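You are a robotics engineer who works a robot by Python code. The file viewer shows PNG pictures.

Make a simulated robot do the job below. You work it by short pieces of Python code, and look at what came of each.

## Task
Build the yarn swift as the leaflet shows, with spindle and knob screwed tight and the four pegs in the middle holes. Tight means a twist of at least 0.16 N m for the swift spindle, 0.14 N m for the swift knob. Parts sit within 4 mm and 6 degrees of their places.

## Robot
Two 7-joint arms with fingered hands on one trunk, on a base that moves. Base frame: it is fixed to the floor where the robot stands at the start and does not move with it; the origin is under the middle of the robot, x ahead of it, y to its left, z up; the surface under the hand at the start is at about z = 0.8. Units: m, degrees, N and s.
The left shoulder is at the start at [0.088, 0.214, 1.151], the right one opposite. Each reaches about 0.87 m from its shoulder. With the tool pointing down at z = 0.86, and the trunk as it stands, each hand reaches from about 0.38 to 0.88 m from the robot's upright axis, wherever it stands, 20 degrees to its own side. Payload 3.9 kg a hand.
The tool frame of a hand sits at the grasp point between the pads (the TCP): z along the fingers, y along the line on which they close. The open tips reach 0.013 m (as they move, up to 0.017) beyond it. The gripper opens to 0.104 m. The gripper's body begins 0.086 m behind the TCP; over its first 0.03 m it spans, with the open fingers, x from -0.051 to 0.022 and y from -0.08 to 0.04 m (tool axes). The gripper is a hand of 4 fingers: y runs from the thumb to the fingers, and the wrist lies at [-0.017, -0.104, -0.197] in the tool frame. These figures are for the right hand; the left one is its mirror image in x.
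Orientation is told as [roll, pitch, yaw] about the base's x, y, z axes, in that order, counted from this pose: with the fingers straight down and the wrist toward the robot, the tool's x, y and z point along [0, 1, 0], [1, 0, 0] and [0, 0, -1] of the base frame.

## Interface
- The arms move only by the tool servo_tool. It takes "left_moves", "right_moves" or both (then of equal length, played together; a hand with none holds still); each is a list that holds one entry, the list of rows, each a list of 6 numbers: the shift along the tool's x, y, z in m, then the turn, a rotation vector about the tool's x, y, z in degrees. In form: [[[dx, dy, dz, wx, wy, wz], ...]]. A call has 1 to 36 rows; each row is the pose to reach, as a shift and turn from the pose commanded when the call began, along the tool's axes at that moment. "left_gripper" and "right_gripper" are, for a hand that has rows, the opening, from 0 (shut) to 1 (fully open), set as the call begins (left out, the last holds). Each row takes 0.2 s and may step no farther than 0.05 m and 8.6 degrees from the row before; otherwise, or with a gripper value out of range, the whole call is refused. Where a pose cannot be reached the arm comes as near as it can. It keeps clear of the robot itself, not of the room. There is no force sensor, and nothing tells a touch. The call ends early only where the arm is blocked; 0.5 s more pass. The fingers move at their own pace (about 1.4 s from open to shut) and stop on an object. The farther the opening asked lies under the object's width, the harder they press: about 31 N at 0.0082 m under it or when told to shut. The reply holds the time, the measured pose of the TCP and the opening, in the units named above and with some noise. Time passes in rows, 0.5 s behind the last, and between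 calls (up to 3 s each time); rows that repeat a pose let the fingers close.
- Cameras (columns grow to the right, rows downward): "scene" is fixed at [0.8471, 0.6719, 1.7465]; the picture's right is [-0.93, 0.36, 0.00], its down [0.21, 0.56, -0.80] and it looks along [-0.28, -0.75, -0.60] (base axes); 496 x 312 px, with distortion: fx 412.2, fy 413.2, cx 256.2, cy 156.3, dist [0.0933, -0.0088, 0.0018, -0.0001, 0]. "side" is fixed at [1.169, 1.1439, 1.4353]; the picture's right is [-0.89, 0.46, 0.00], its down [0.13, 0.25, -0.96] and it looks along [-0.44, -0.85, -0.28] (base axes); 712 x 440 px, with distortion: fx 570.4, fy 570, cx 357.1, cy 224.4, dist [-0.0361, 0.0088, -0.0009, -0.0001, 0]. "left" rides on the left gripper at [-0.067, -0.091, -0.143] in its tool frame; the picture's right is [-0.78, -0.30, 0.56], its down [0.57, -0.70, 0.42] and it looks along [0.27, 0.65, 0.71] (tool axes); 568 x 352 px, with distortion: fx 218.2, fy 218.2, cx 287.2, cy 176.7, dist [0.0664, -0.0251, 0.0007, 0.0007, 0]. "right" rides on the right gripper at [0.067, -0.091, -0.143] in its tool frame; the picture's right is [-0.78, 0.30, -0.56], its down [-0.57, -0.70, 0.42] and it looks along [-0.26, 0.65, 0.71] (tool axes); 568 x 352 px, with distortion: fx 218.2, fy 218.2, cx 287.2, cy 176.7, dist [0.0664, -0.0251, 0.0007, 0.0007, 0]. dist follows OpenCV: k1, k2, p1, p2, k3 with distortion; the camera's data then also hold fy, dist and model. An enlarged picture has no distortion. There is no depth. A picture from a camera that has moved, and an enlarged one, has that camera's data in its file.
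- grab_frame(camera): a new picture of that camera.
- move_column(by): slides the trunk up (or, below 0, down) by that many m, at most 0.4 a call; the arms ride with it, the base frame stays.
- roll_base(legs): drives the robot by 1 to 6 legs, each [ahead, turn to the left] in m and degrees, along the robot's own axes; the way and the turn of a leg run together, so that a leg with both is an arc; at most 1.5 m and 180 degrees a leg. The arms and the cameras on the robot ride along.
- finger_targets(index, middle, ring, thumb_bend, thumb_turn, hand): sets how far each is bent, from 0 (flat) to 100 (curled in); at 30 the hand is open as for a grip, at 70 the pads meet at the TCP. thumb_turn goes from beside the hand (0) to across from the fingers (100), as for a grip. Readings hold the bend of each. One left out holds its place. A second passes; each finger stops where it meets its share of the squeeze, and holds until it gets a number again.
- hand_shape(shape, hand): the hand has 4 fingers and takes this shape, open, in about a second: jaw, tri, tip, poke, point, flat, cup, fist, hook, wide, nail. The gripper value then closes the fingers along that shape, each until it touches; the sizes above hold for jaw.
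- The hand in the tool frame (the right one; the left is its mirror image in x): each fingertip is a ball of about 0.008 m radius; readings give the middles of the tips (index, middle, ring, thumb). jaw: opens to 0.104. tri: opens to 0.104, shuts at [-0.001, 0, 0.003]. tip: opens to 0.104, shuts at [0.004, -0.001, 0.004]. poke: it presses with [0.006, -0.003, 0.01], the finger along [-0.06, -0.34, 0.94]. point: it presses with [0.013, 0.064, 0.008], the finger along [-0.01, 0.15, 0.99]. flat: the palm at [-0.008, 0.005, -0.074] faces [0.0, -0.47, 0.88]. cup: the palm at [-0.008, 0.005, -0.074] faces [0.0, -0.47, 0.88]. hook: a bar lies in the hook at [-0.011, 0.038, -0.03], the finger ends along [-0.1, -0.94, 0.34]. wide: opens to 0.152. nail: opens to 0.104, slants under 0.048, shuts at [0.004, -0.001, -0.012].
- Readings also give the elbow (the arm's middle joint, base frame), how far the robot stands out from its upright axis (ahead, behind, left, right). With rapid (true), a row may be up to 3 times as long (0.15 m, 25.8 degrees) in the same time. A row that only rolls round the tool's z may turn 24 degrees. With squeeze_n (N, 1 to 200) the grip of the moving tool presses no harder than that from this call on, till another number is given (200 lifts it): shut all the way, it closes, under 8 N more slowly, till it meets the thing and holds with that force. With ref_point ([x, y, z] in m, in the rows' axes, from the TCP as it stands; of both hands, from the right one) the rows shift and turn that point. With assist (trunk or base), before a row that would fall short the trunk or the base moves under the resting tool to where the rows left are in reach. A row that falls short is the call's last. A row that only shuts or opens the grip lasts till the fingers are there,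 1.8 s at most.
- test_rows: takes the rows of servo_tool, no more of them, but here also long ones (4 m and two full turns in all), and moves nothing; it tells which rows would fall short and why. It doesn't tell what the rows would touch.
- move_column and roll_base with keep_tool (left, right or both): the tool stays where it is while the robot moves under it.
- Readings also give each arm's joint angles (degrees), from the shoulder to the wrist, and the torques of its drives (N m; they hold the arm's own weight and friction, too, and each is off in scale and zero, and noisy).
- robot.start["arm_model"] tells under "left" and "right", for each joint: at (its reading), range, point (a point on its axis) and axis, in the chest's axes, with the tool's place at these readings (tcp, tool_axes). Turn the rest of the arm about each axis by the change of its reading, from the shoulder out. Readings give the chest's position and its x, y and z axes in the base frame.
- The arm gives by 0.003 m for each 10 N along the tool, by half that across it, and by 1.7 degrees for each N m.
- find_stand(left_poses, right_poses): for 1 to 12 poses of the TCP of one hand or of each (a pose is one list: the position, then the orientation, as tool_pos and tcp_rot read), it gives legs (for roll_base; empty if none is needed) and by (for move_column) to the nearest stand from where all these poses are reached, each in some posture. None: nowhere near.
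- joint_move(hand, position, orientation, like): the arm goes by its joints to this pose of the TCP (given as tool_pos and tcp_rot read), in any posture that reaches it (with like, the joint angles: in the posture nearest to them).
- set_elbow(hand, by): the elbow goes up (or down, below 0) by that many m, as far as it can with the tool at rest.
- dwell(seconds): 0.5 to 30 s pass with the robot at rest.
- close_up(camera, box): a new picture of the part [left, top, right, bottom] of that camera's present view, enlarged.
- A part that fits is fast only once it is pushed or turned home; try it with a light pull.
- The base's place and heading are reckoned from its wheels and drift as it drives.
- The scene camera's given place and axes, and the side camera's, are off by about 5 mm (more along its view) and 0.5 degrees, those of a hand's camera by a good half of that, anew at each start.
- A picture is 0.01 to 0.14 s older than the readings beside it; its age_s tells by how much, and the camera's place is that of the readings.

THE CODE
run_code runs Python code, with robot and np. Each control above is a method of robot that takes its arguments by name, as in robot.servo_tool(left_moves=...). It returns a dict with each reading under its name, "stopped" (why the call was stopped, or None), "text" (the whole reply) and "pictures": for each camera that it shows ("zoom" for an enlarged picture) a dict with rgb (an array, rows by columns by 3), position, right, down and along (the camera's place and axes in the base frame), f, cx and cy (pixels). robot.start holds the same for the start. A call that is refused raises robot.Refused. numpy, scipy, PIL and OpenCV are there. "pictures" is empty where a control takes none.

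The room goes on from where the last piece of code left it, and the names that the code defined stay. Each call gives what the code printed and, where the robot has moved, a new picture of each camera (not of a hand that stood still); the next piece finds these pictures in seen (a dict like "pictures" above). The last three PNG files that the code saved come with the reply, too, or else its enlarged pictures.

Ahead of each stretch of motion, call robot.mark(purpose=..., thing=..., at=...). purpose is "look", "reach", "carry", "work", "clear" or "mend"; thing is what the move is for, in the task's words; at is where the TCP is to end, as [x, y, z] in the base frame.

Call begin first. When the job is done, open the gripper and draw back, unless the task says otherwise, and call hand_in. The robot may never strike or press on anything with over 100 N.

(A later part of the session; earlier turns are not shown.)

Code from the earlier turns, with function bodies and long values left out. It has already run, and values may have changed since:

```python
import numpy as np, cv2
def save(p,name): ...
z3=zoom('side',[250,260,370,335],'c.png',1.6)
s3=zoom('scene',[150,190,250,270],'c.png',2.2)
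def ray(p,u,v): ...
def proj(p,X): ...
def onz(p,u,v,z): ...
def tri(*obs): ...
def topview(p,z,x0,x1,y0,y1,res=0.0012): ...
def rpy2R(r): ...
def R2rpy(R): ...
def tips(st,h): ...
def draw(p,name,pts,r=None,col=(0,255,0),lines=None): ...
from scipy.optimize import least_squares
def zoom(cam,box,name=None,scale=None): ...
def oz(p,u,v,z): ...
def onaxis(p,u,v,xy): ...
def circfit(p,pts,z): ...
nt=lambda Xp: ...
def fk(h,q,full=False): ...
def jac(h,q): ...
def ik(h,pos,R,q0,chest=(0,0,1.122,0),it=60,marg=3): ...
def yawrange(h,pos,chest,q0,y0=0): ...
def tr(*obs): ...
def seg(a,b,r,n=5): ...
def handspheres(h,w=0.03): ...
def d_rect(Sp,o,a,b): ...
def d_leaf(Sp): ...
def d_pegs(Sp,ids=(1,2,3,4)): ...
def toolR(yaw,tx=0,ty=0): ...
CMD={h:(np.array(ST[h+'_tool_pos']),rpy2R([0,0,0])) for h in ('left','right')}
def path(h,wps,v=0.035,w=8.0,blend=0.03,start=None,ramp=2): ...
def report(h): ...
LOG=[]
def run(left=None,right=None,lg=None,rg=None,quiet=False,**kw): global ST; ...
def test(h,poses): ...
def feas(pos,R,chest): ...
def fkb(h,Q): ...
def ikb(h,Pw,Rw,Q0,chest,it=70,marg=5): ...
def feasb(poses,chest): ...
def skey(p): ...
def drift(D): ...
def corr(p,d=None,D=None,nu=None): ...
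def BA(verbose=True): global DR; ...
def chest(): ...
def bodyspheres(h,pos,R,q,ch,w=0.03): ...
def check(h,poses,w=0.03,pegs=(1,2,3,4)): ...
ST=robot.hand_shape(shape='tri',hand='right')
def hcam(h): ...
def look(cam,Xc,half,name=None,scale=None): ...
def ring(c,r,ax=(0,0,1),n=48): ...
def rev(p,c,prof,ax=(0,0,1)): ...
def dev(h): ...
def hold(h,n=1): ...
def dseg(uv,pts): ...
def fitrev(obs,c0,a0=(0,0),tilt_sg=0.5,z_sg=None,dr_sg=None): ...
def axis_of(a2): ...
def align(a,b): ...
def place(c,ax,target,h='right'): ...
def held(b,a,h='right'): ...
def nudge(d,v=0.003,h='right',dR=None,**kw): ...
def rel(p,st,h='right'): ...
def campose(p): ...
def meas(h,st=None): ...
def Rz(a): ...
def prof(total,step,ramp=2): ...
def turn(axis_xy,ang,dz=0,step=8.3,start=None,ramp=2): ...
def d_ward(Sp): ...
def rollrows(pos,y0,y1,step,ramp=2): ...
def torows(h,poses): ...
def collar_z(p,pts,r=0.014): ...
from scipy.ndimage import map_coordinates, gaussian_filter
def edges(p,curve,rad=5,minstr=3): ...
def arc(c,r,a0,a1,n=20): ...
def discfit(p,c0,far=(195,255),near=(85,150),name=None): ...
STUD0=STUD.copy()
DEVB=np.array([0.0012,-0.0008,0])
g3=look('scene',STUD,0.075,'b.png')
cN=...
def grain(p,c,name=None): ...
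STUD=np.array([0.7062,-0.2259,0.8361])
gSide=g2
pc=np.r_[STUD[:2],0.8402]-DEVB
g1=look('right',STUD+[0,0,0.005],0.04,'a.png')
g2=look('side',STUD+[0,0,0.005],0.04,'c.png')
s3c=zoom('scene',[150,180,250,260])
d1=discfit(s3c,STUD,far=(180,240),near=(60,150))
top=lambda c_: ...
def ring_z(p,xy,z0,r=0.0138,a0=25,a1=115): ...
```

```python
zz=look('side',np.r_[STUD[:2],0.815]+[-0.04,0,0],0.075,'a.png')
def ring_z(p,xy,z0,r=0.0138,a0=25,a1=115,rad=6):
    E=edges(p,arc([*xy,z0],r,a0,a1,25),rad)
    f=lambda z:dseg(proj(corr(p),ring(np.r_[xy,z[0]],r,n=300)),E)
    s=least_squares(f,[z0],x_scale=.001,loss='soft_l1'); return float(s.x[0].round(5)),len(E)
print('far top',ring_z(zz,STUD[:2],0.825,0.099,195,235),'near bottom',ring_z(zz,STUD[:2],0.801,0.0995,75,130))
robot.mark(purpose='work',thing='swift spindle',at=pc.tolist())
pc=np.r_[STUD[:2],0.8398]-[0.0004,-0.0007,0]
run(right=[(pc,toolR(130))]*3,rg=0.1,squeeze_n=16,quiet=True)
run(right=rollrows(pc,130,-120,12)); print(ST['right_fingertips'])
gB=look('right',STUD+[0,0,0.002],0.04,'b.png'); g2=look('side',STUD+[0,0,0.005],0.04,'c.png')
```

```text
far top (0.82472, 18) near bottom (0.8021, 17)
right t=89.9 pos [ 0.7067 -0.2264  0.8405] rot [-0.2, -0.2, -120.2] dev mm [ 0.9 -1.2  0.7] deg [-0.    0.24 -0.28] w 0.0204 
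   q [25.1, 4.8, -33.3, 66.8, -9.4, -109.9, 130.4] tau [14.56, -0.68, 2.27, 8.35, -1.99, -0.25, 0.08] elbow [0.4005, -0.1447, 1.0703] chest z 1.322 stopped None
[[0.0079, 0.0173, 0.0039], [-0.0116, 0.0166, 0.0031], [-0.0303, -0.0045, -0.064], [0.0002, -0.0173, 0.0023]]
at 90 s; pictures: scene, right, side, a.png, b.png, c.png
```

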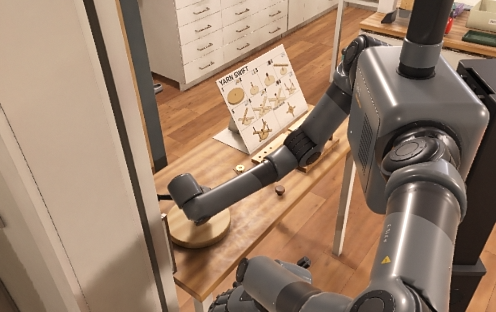

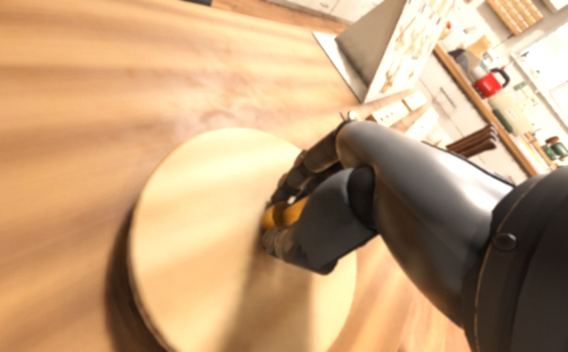

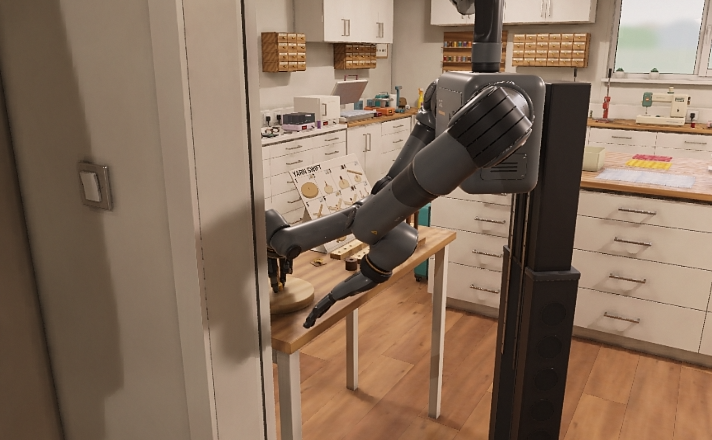

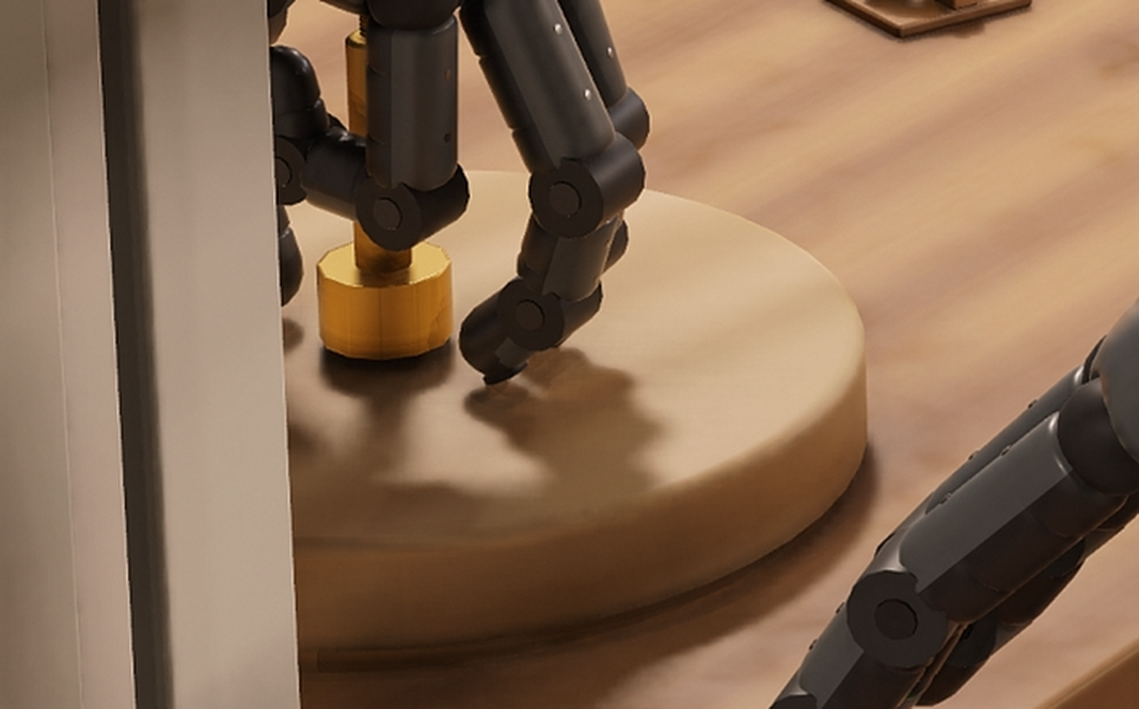

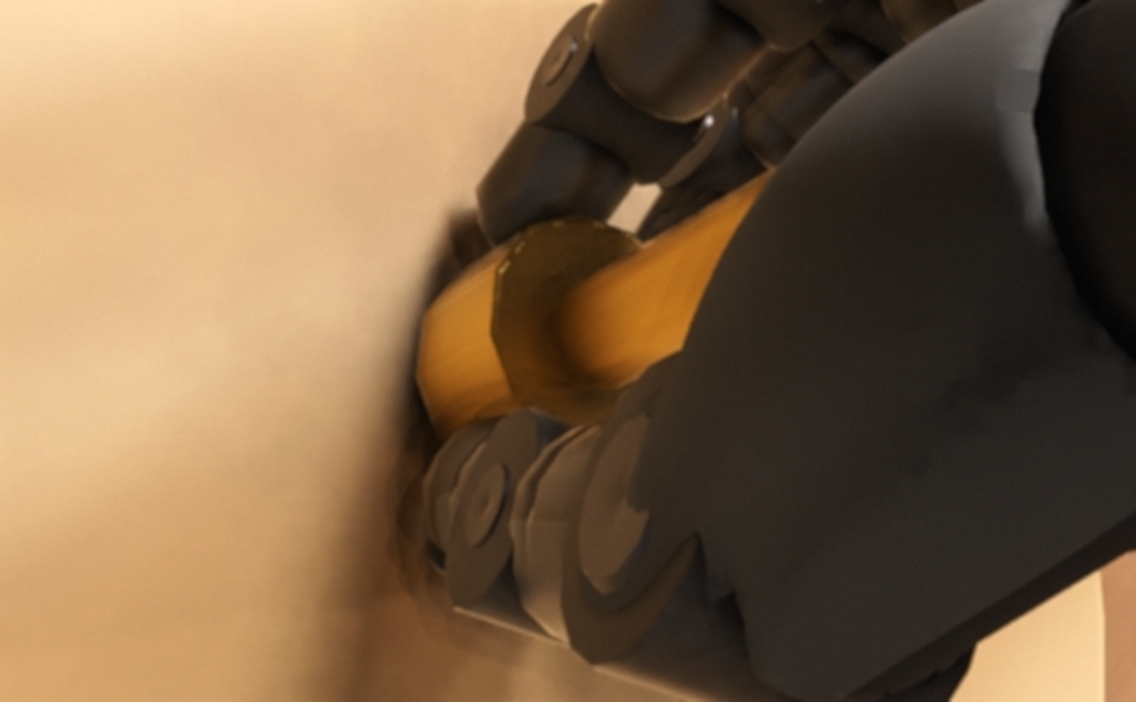

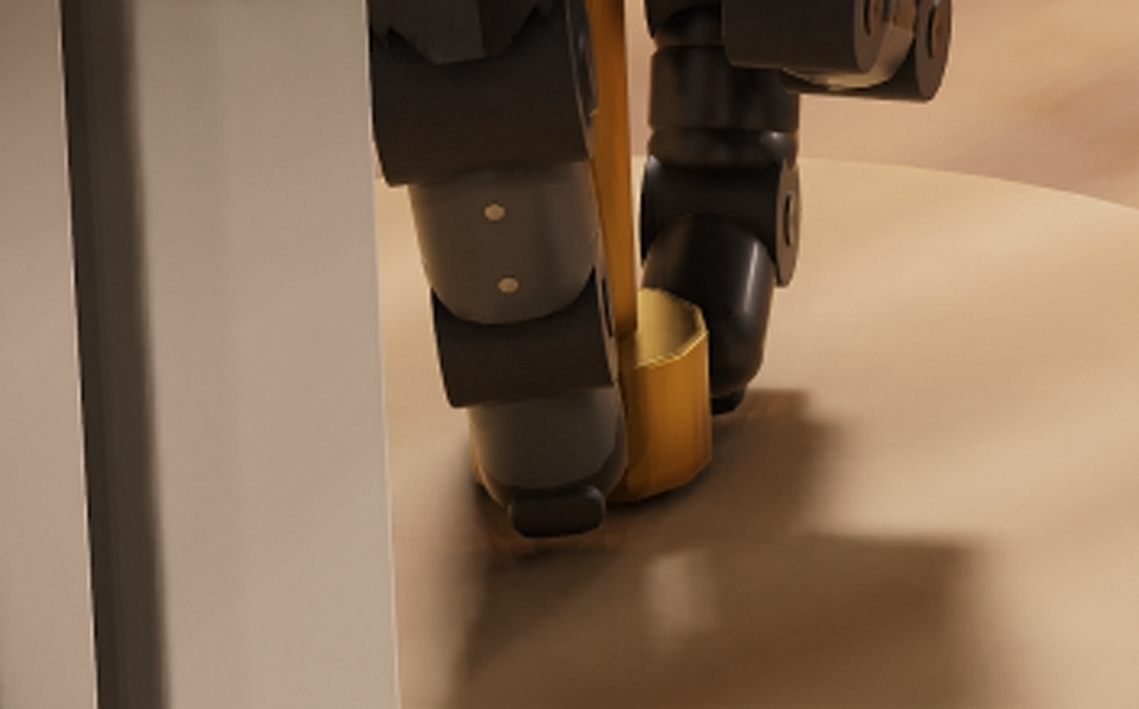

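```python
DISC_OFF=np.array([-0.0005,0.0001])
def back(y0,y1,g):
    run(right=hold('right'),rg=g,quiet=True); run(right=rollrows(CMD['right'][0],y0,y1,22),quiet=True)
def centre():
    global STUD,s3c
    s3c=zoom('scene',[150,180,250,260]); d1=discfit(s3c,STUD,far=(180,240),near=(60,150)); STUD=np.r_[d1[0]+DISC_OFF,STUD[2]]; print('centre',STUD,d1[1])
back(-120,130,0.44); centre()
g2=look('side',STUD+[0,0,0.005],0.04,'a.png'); print('collar bottom',ring_z(g2,STUD[:2],0.8268))
pc=np.r_[STUD[:2],0.8396]-[0.0004,-0.0007,0]
robot.mark(purpose='work',thing='swift spindle',at=pc.tolist())
run(right=[(pc,toolR(130))]*3,rg=0.1,squeeze_n=16,quiet=True)
run(right=rollrows(pc,130,-120,12)); print(ST['right_fingertips'])
gB=look('right',STUD+[0,0,0.002],0.04,'b.png'); g2=look('side',STUD+[0,0,0.005],0.04,'c.png')
```

```text
centre [ 0.7046 -0.2268  0.8361] 0.77
collar bottom (0.82683, 25)
right t=100.7 pos [ 0.7057 -0.2267  0.8382] rot [0.4, 0.1, -120.1] dev mm [ 1.5 -0.6 -1.4] deg [-0.15 -0.43 -0.02] w 0.0185 
   q [24.1, 3.8, -31.7, 67.0, -12.0, -109.0, 129.2] tau [14.47, -0.46, 2.91, 7.2, -1.95, -0.08, 0.27] elbow [0.4002, -0.1414, 1.0691] chest z 1.3218 stopped None
[[0.0069, 0.0169, 0.0039], [-0.0104, 0.0133, 0.004], [-0.0297, -0.0046, -0.0642], [0.0, -0.0192, 0.0031]]
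at 101 s; pictures: scene, side, a.png, b.png, c.png
```

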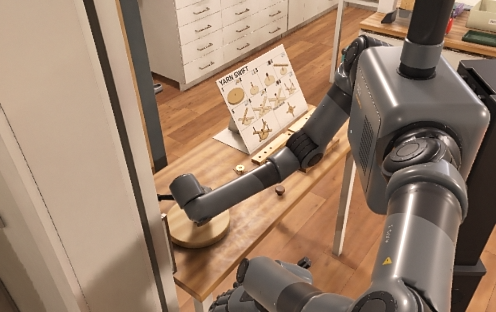

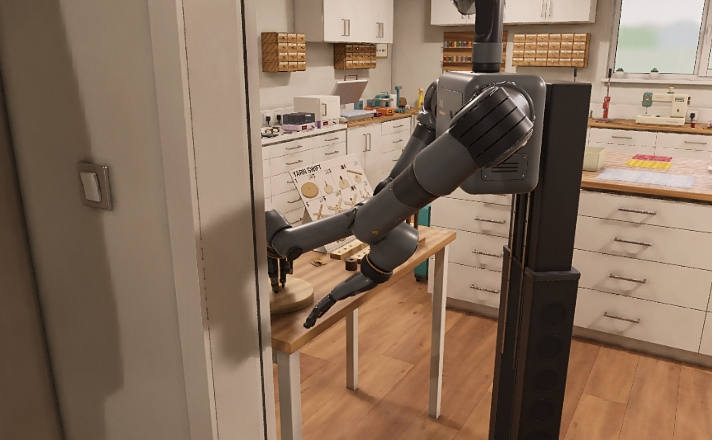

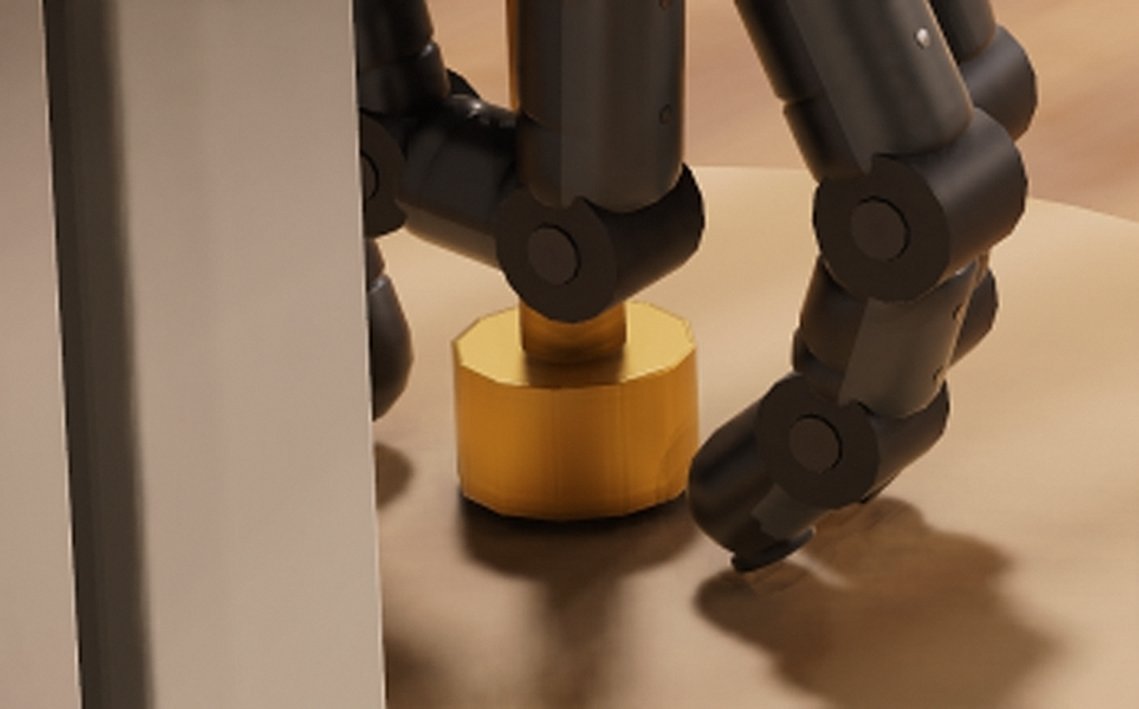

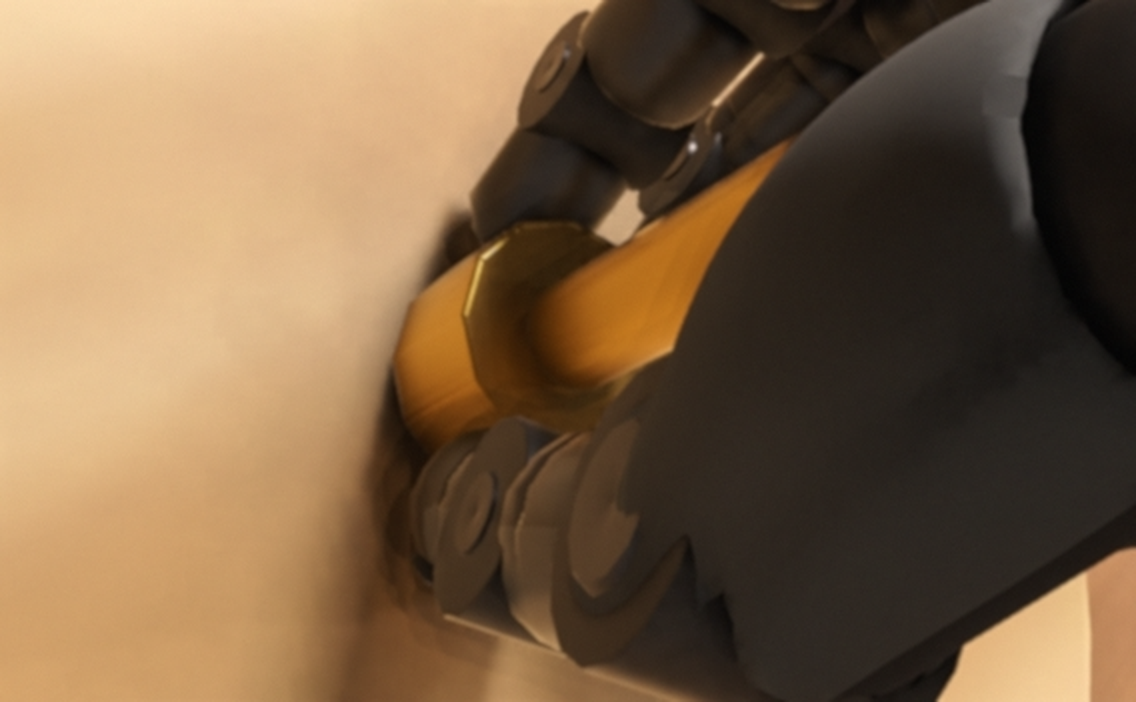

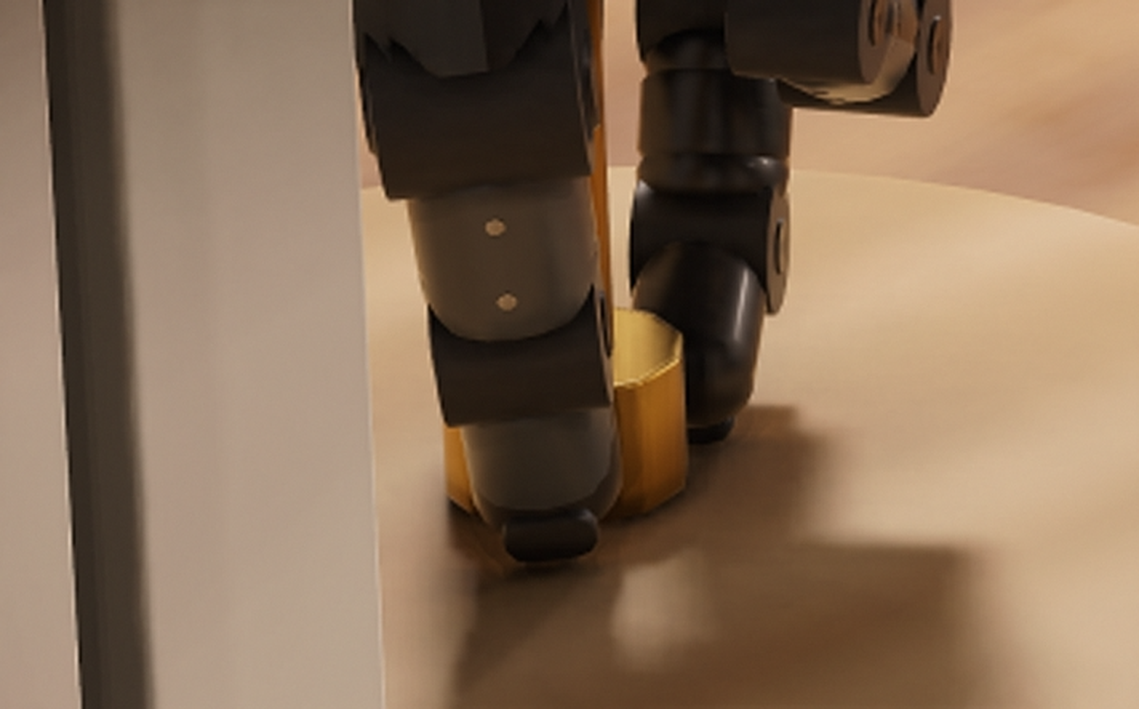

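```python
def wrench(s1_,s0_,h='right'):
    """force/torque the hand exerts on the thing at the TCP (base axes), from the change in drive torques"""
    J,_,_=jac(h,np.array(s1_[h+'_joint angles'])); A_=np.array(s1_['chest axes']).T
    dt=np.array(s1_[h+'_joint torques'])-np.array(s0_[h+'_joint torques']); sg=np.array([.5,.5,.5,.45,.13,.1,.06])
    Aw=np.r_[J.T/sg[:,None],np.diag([1/15]*3+[1/0.15,1/0.15,1/1.0])]; w=np.linalg.lstsq(Aw,np.r_[dt/sg,np.zeros(6)],rcond=None)[0]; sd=np.sqrt(np.diag(np.linalg.inv(Aw.T@Aw)))
    return np.round(A_@w[:3],1),np.round(A_@w[3:],2),np.round(sd[[2,5]],2)
for i in range(1,len(LOG)):
    a_,b_=LOG[i-1],LOG[i]
    if a_['time_s']>50 and a_['right_grip_width']<0.03<b_['right_grip_width']: print(a_['time_s'],wrench(a_,b_),b_['right_joint torques'])
print([s_['right_joint torques'] for s_ in LOG if s_['time_s']<13])
```

```text
54.9 (array([-0.2, -1.5,  0.3]), array([-0.03, -0.01, -0.16]), array([0.79, 0.1 ])) [14.18, -2.54, 1.72, 7.03, -1.41, -0.34, -0.03]
67.2 (array([-3.7,  4.8, -2.9]), array([-0.02,  0.03, -0.1 ]), array([0.8, 0.1])) [13.51, -0.67, 1.91, 7.31, -1.41, -0.35, 0.01]
78.1 (array([0.2, 3. , 0.6]), array([ 0.  ,  0.04, -0.05]), array([0.81, 0.1 ])) [13.05, -0.84, 2.25, 7.24, -1.47, -0.32, 0.0]
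89.9 (array([ 1.2, -0.6,  4.1]), array([ 0.03, -0.01,  0.09]), array([0.81, 0.11])) [12.04, -1.5, 2.58, 6.6, -1.34, -0.3, 0.06]
[[3.04, 12.35, 5.41, 1.39, -0.57, 0.78, 0.03], [2.82, 11.98, 5.82, 0.81, -0.54, 0.77, 0.07]]
at 101 s; pictures: none, as the robot has not moved
```

```python
sA=LOG[-1]; back(-120,130,0.44); print(wrench(sA,LOG[-2])); centre()
g2=look('side',STUD+[0,0,0.005],0.04,'a.png'); print('collar bottom',ring_z(g2,STUD[:2],0.826))
GR=[grain(zoom('side',[250,260,370,335]),STUD),grain(s3c,STUD)]
pc=np.r_[STUD[:2],0.8402]-[0.0004,-0.0007,0]
robot.mark(purpose='work',thing='swift spindle',at=pc.tolist())
run(right=[(pc,toolR(130))]*3,rg=0.1,squeeze_n=15,quiet=True)
def same(cam,box,name=None): return zoom(cam,box,name)
RB=[225,165,365,275]
gA=zoom('right',RB,'b.png')
pc=pc-[0,0,0.0012]
run(right=[(pc,toolR(126))]+rollrows(pc,126,55,11,1)); print(ST['right_fingertips'])
gB=zoom('right',RB,'c.png')
```

```text
(array([ 2.1, -2.1,  1. ]), array([-0.01,  0.  , -0.19]), array([0.81, 0.1 ]))
centre [ 0.7058 -0.2275  0.8361] 0.96
collar bottom (0.82609, 25)
right t=110.1 pos [ 0.7062 -0.2264  0.8396] rot [0.2, 0.0, 55.4] dev mm [0.8 0.4 0.6] deg [0.07 0.16 0.37] w 0.0182 
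   q [45.8, 57.2, -72.8, 88.2, 104.1, -37.7, -56.6] tau [14.33, 8.03, 8.93, 1.12, -0.56, 0.66, 0.05] elbow [0.3641, -0.3532, 1.2214] chest z 1.3234 stopped None
[[0.008, 0.015, 0.0042], [-0.0107, 0.0162, 0.0045], [-0.0307, -0.0034, -0.064], [-0.0012, -0.0192, 0.0021]]
at 110 s; pictures: scene, right, side, a.png, b.png, c.png
```

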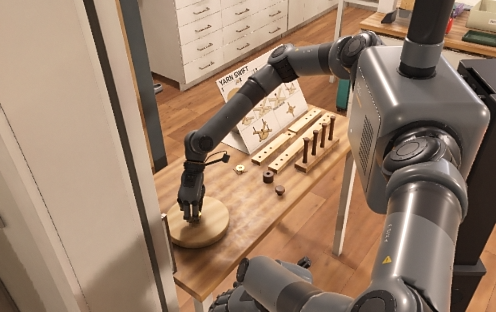

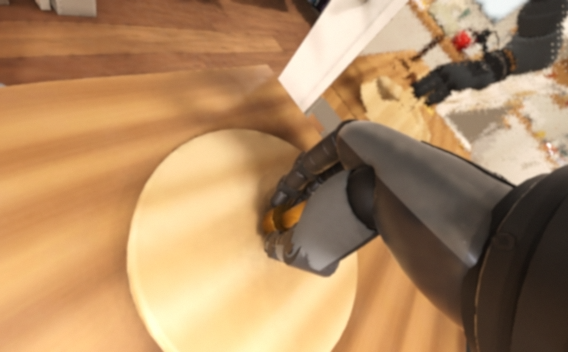

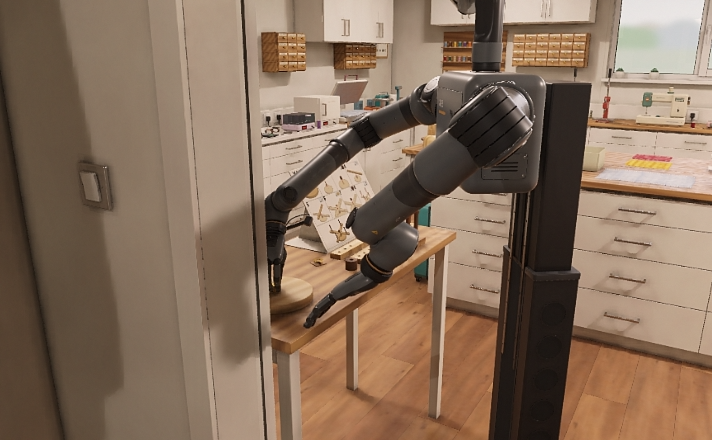

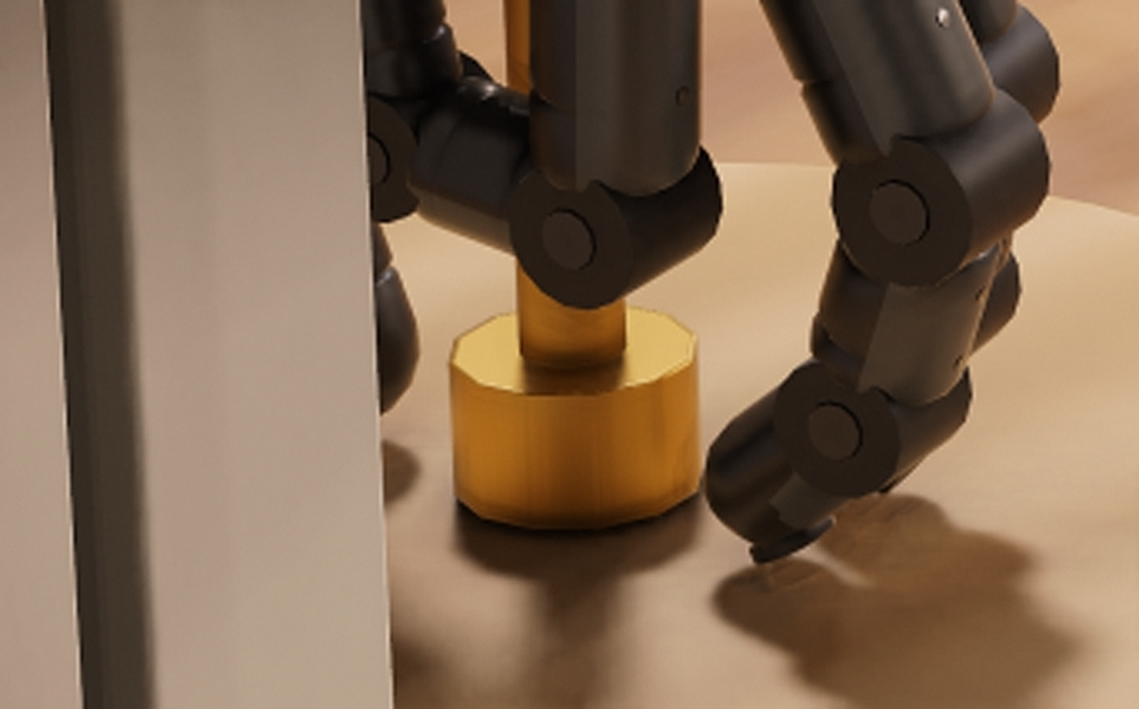

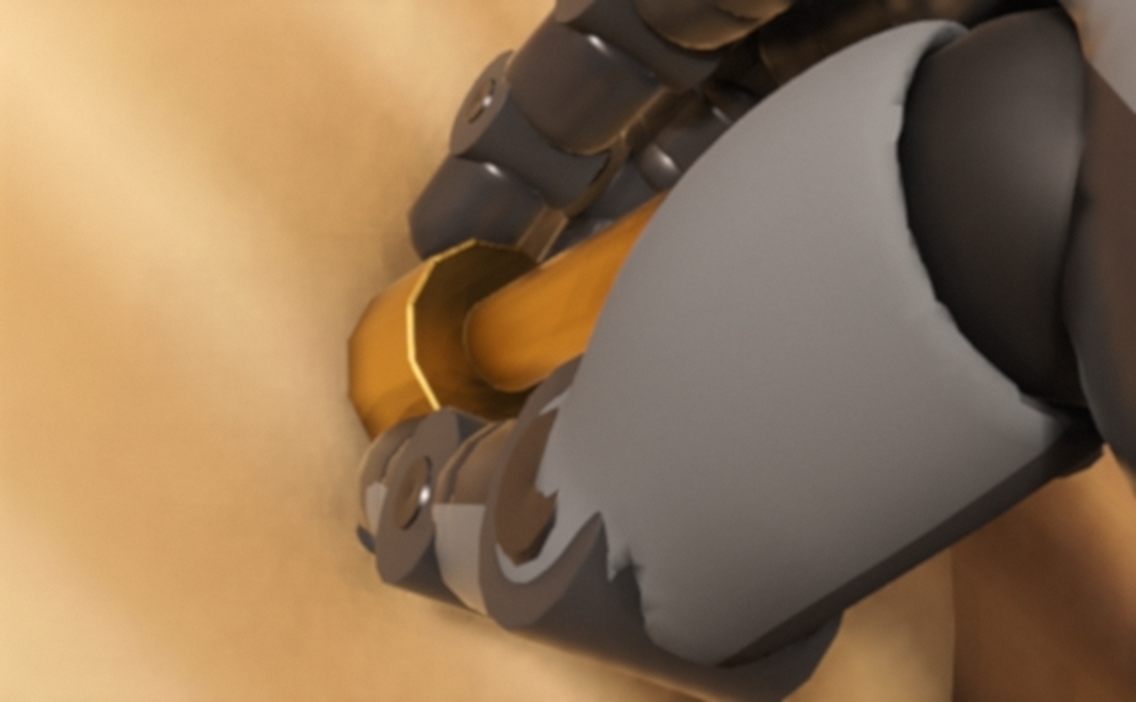

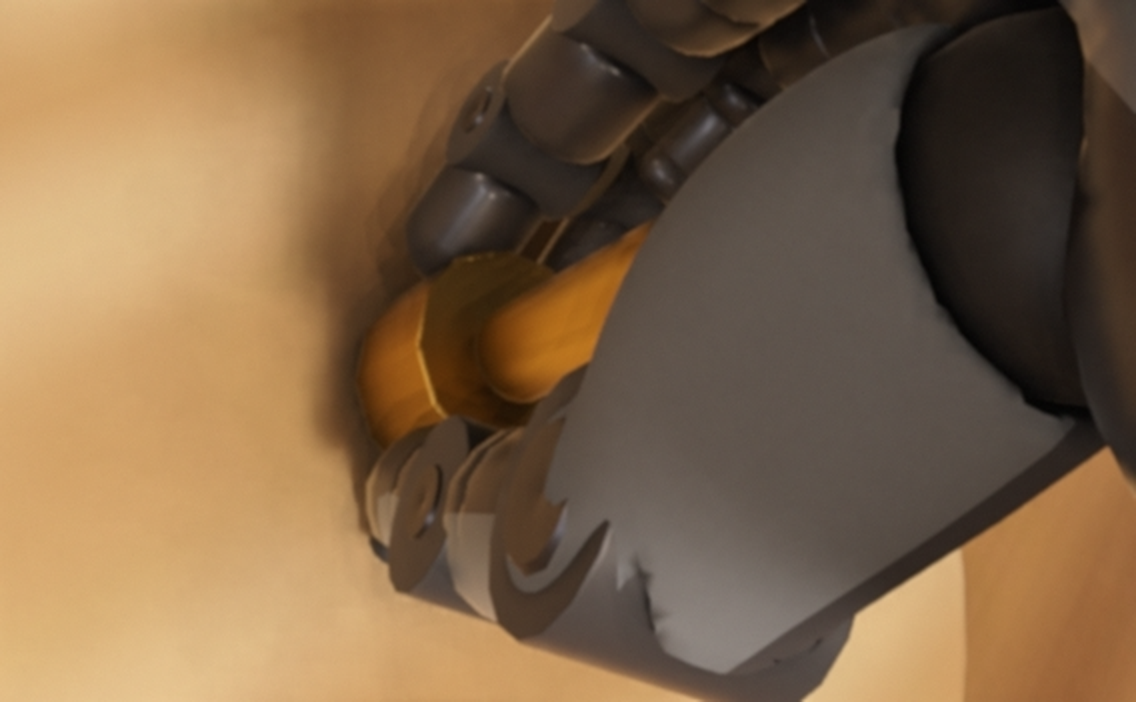

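```python
def shot():
    return grain(zoom('side',[250,260,370,335]),STUD),grain(zoom('scene',[150,180,250,260]),STUD),grain(zoom('right',[110,110,370,352]),STUD)
G1=shot(); sd1=look('side',STUD+[0,0,0.0],0.035)
run(right=rollrows(pc,55,5,11,1)); print(ST['right_fingertips'])
gC=zoom('right',RB,'b.png'); G2=shot(); sd2=look('side',STUD+[0,0,0.0],0.035)
save(cv2.resize(np.vstack([np.hstack([grain(z3,STUD0),grain(s3,STUD0),GR[0]]),np.hstack(G1),np.hstack(G2)]),None,fx=1.6,fy=1.6),'a.png')
save(np.vstack([sd1['rgb'][100:400,150:600],sd2['rgb'][100:400,150:600]]),'c.png')
```

```text
right t=111.8 pos [ 0.7076 -0.226   0.8396] rot [0.1, -0.1, 5.2] dev mm [2.2 0.8 0.6] deg [ 0.12 -0.05  0.22] w 0.0183 
   q [23.3, 55.5, -61.1, 101.0, 25.1, -34.8, 40.3] tau [10.13, 8.72, 7.77, 2.56, -1.15, -0.14, 0.13] elbow [0.2894, -0.3349, 1.1601] chest z 1.3229 stopped None
[[0.008, 0.0132, 0.0035], [-0.0114, 0.0182, 0.004], [-0.0307, -0.0034, -0.064], [0.0011, -0.0177, 0.0024]]
at 112 s; pictures: scene, right, side, b.png, a.png, c.png
```

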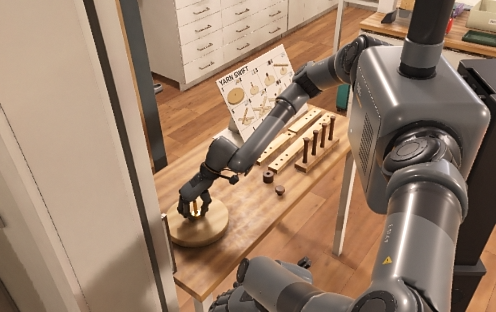

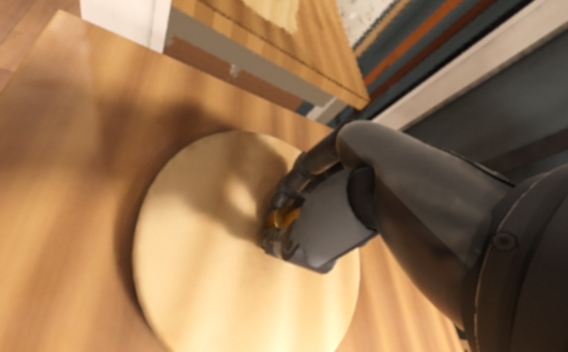

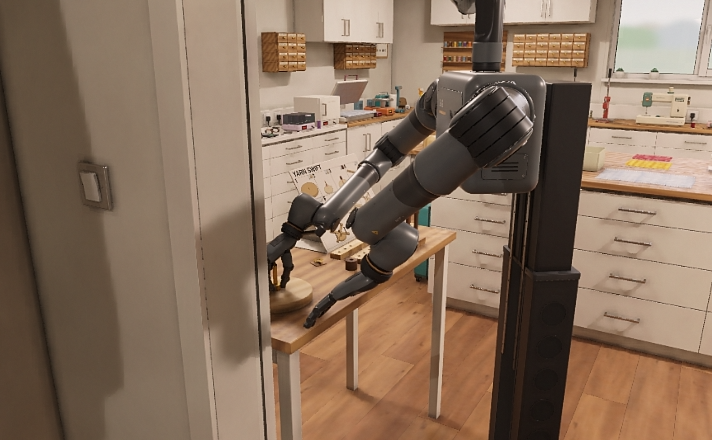

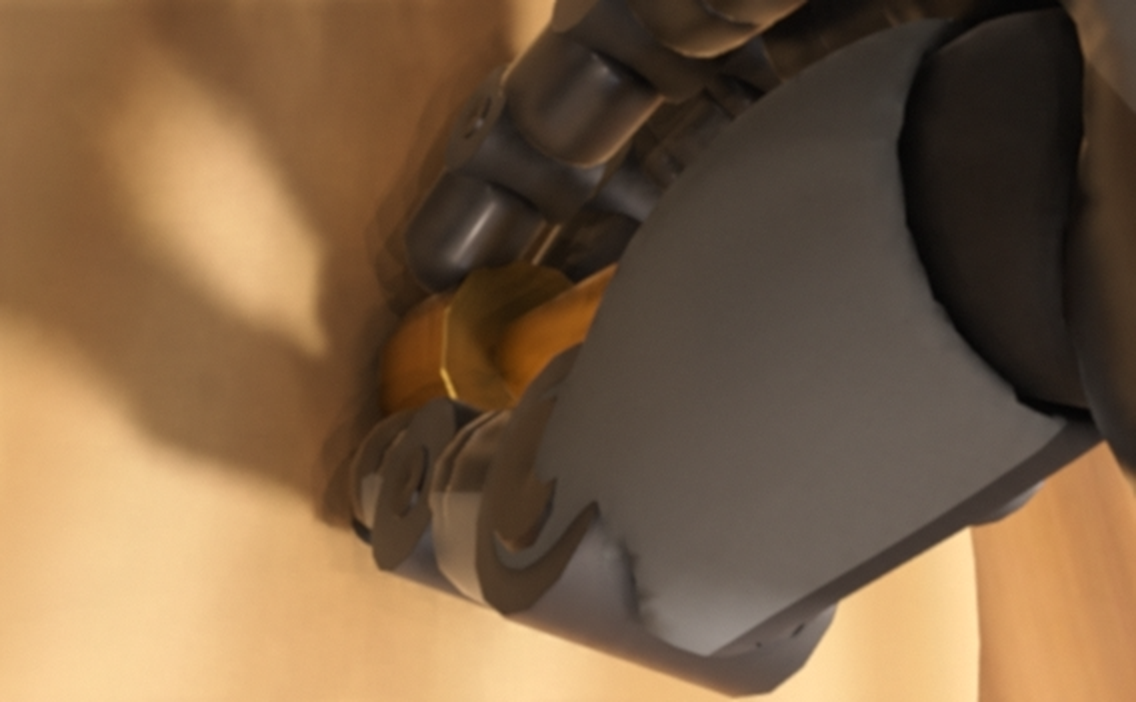

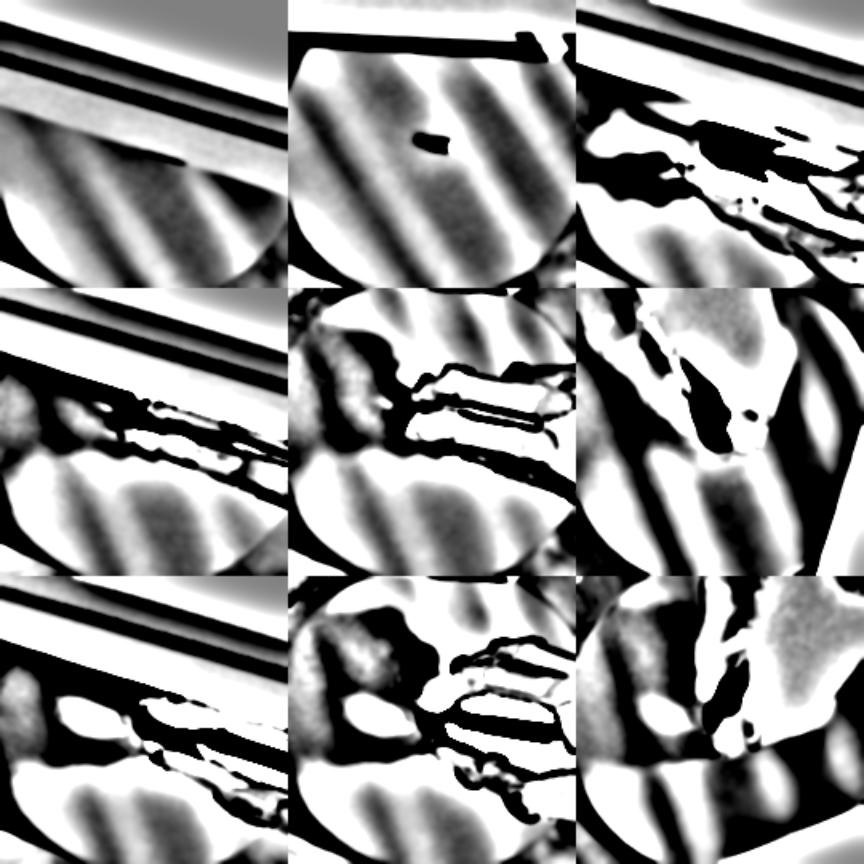

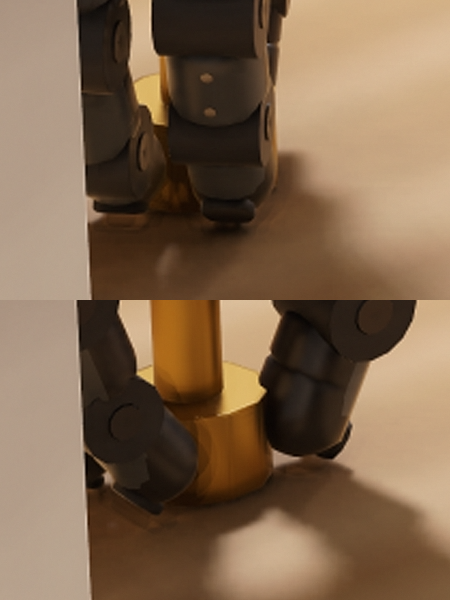

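```python
def phase(p,pts,z,r=0.014,n=12):
    Q=np.array([oz(p,u,v,z)[:2] for u,v in pts])
    c=least_squares(lambda c:np.linalg.norm(Q-c,axis=1)-r,STUD[:2],x_scale=.001).x
    a_=np.degrees(np.arctan2(*(Q-c).T[::-1])); per=360/n
    return c.round(4),a_.round(),round(float(np.degrees(np.angle(np.exp(1j*np.radians(a_*n)).mean()))/n%per),1)
print('A yaw130',phase(gA,[(522,249),(475,240),(431,261),(409,305),(410,360),(438,407)],0.842))
print('B yaw55',phase(gB,[(507,252),(456,259),(427,292),(419,345),(437,402)],0.842))
print('C yaw5',phase(gC,[(524,262),(473,270),(445,311),(443,369)],0.842))
gC2=look('right',STUD+[0,0,0.0],0.022,'a.png'); sd2=look('side',STUD+[0,0,-0.002],0.02,'b.png'); sc=look('scene',STUD+[0,0,-0.002],0.03,'c.png'); centre()
print(ring_z(sd2,STUD[:2],0.8255,a0=80,a1=140))
```

```text
A yaw130 (array([ 0.7062, -0.229 ]), array([ 139.,  170., -158., -128., -100.,  -74.]), 19.9)
B yaw55 (array([ 0.7075, -0.2277]), array([  81.,  116.,  143.,  173., -158.]), 23.0)
C yaw5 (array([ 0.7079, -0.2312]), array([ 33.,  67.,  98., 129.]), 6.9)
centre [ 0.7078 -0.2317  0.8361] 0.73
(0.8251, 25)
at 112 s; pictures: a.png, b.png, c.png
```

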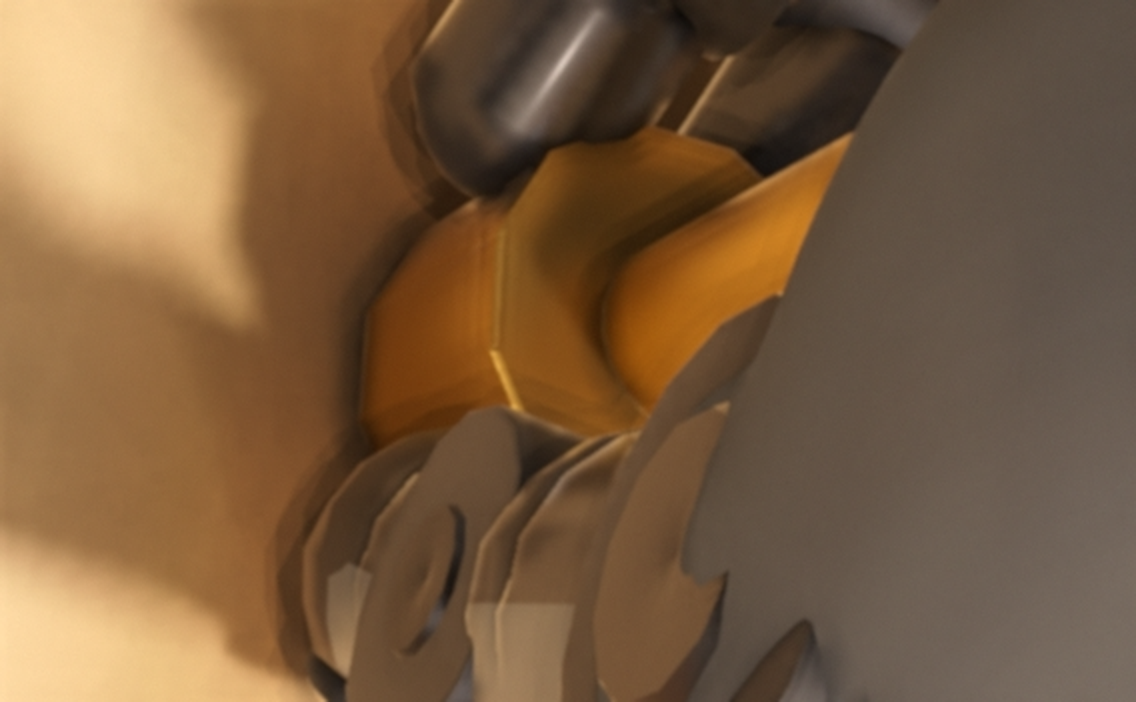

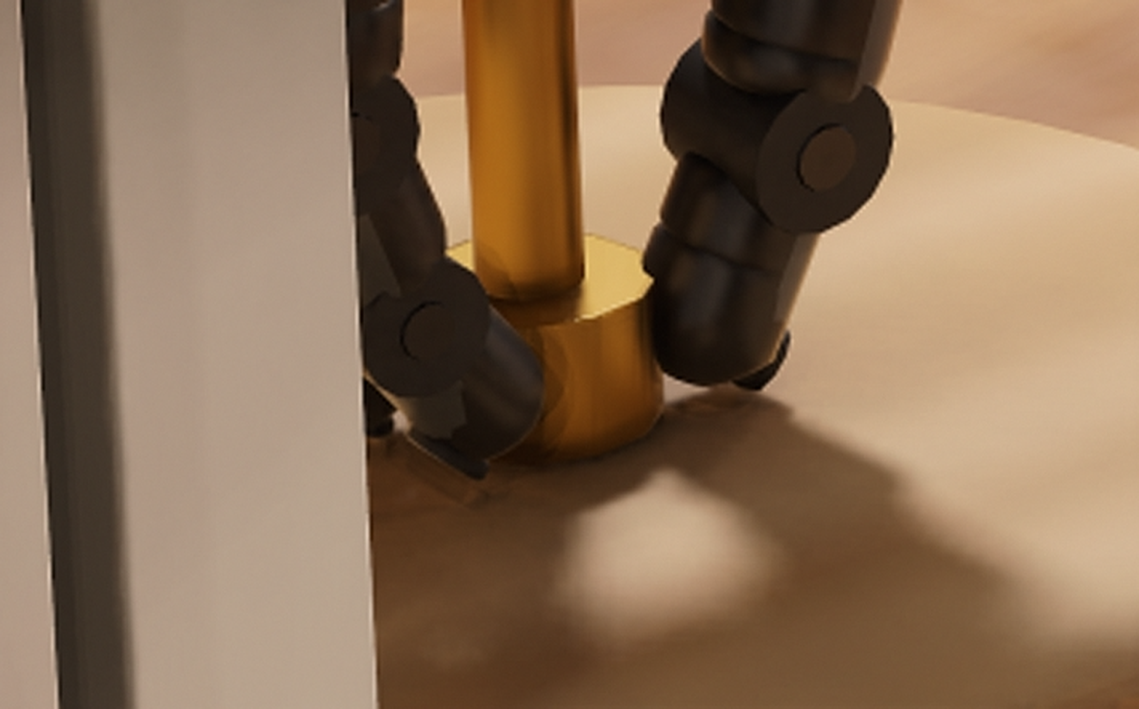

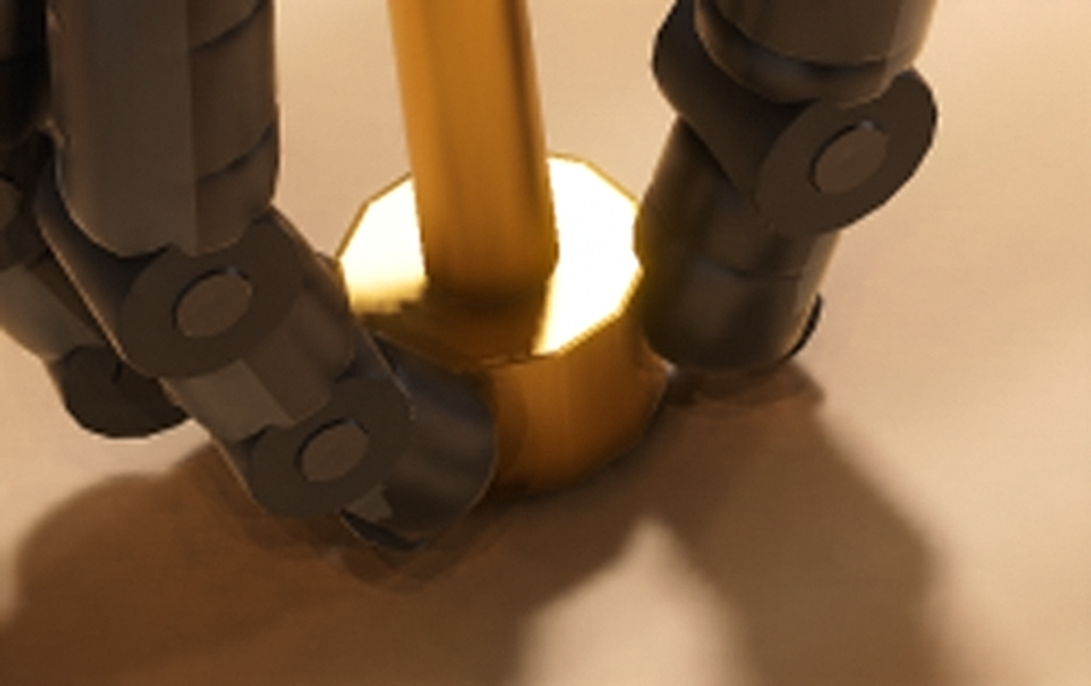

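```python
sA=LOG[-1]
run(right=hold('right'),rg=0.40); print('wrench',wrench(sA,LOG[-1]))
centre()
g1=look('right',STUD+[0,0,0.0],0.03,'a.png'); sd2=look('side',STUD+[0,0,-0.002],0.02,'b.png'); sc=look('scene',STUD+[0,0,-0.002],0.03,'c.png')
print(ring_z(sd2,STUD[:2],0.8255,a0=80,a1=140))
```

```text
right t=113.4 pos [ 0.7072 -0.2275  0.8392] rot [0.0, 0.0, 4.9] dev mm [ 1.8 -0.8  0.2] deg [ 0.08 -0.   -0.12] w 0.0427 
   q [23.1, 55.4, -60.9, 100.9, 24.8, -35.1, 40.4] tau [9.7, 6.05, 6.93, 4.92, -0.82, 0.59, 0.01] elbow [0.2883, -0.3379, 1.1619] chest z 1.3228 stopped None
wrench (array([ 0.9, -4.3, -0.6]), array([-0.02, -0.01, -0.34]), array([1.74, 0.11]))
centre [ 0.7078 -0.2318  0.8361] 0.74
(0.82535, 25)
at 113 s; pictures: scene, right, side, a.png, b.png, c.png
```

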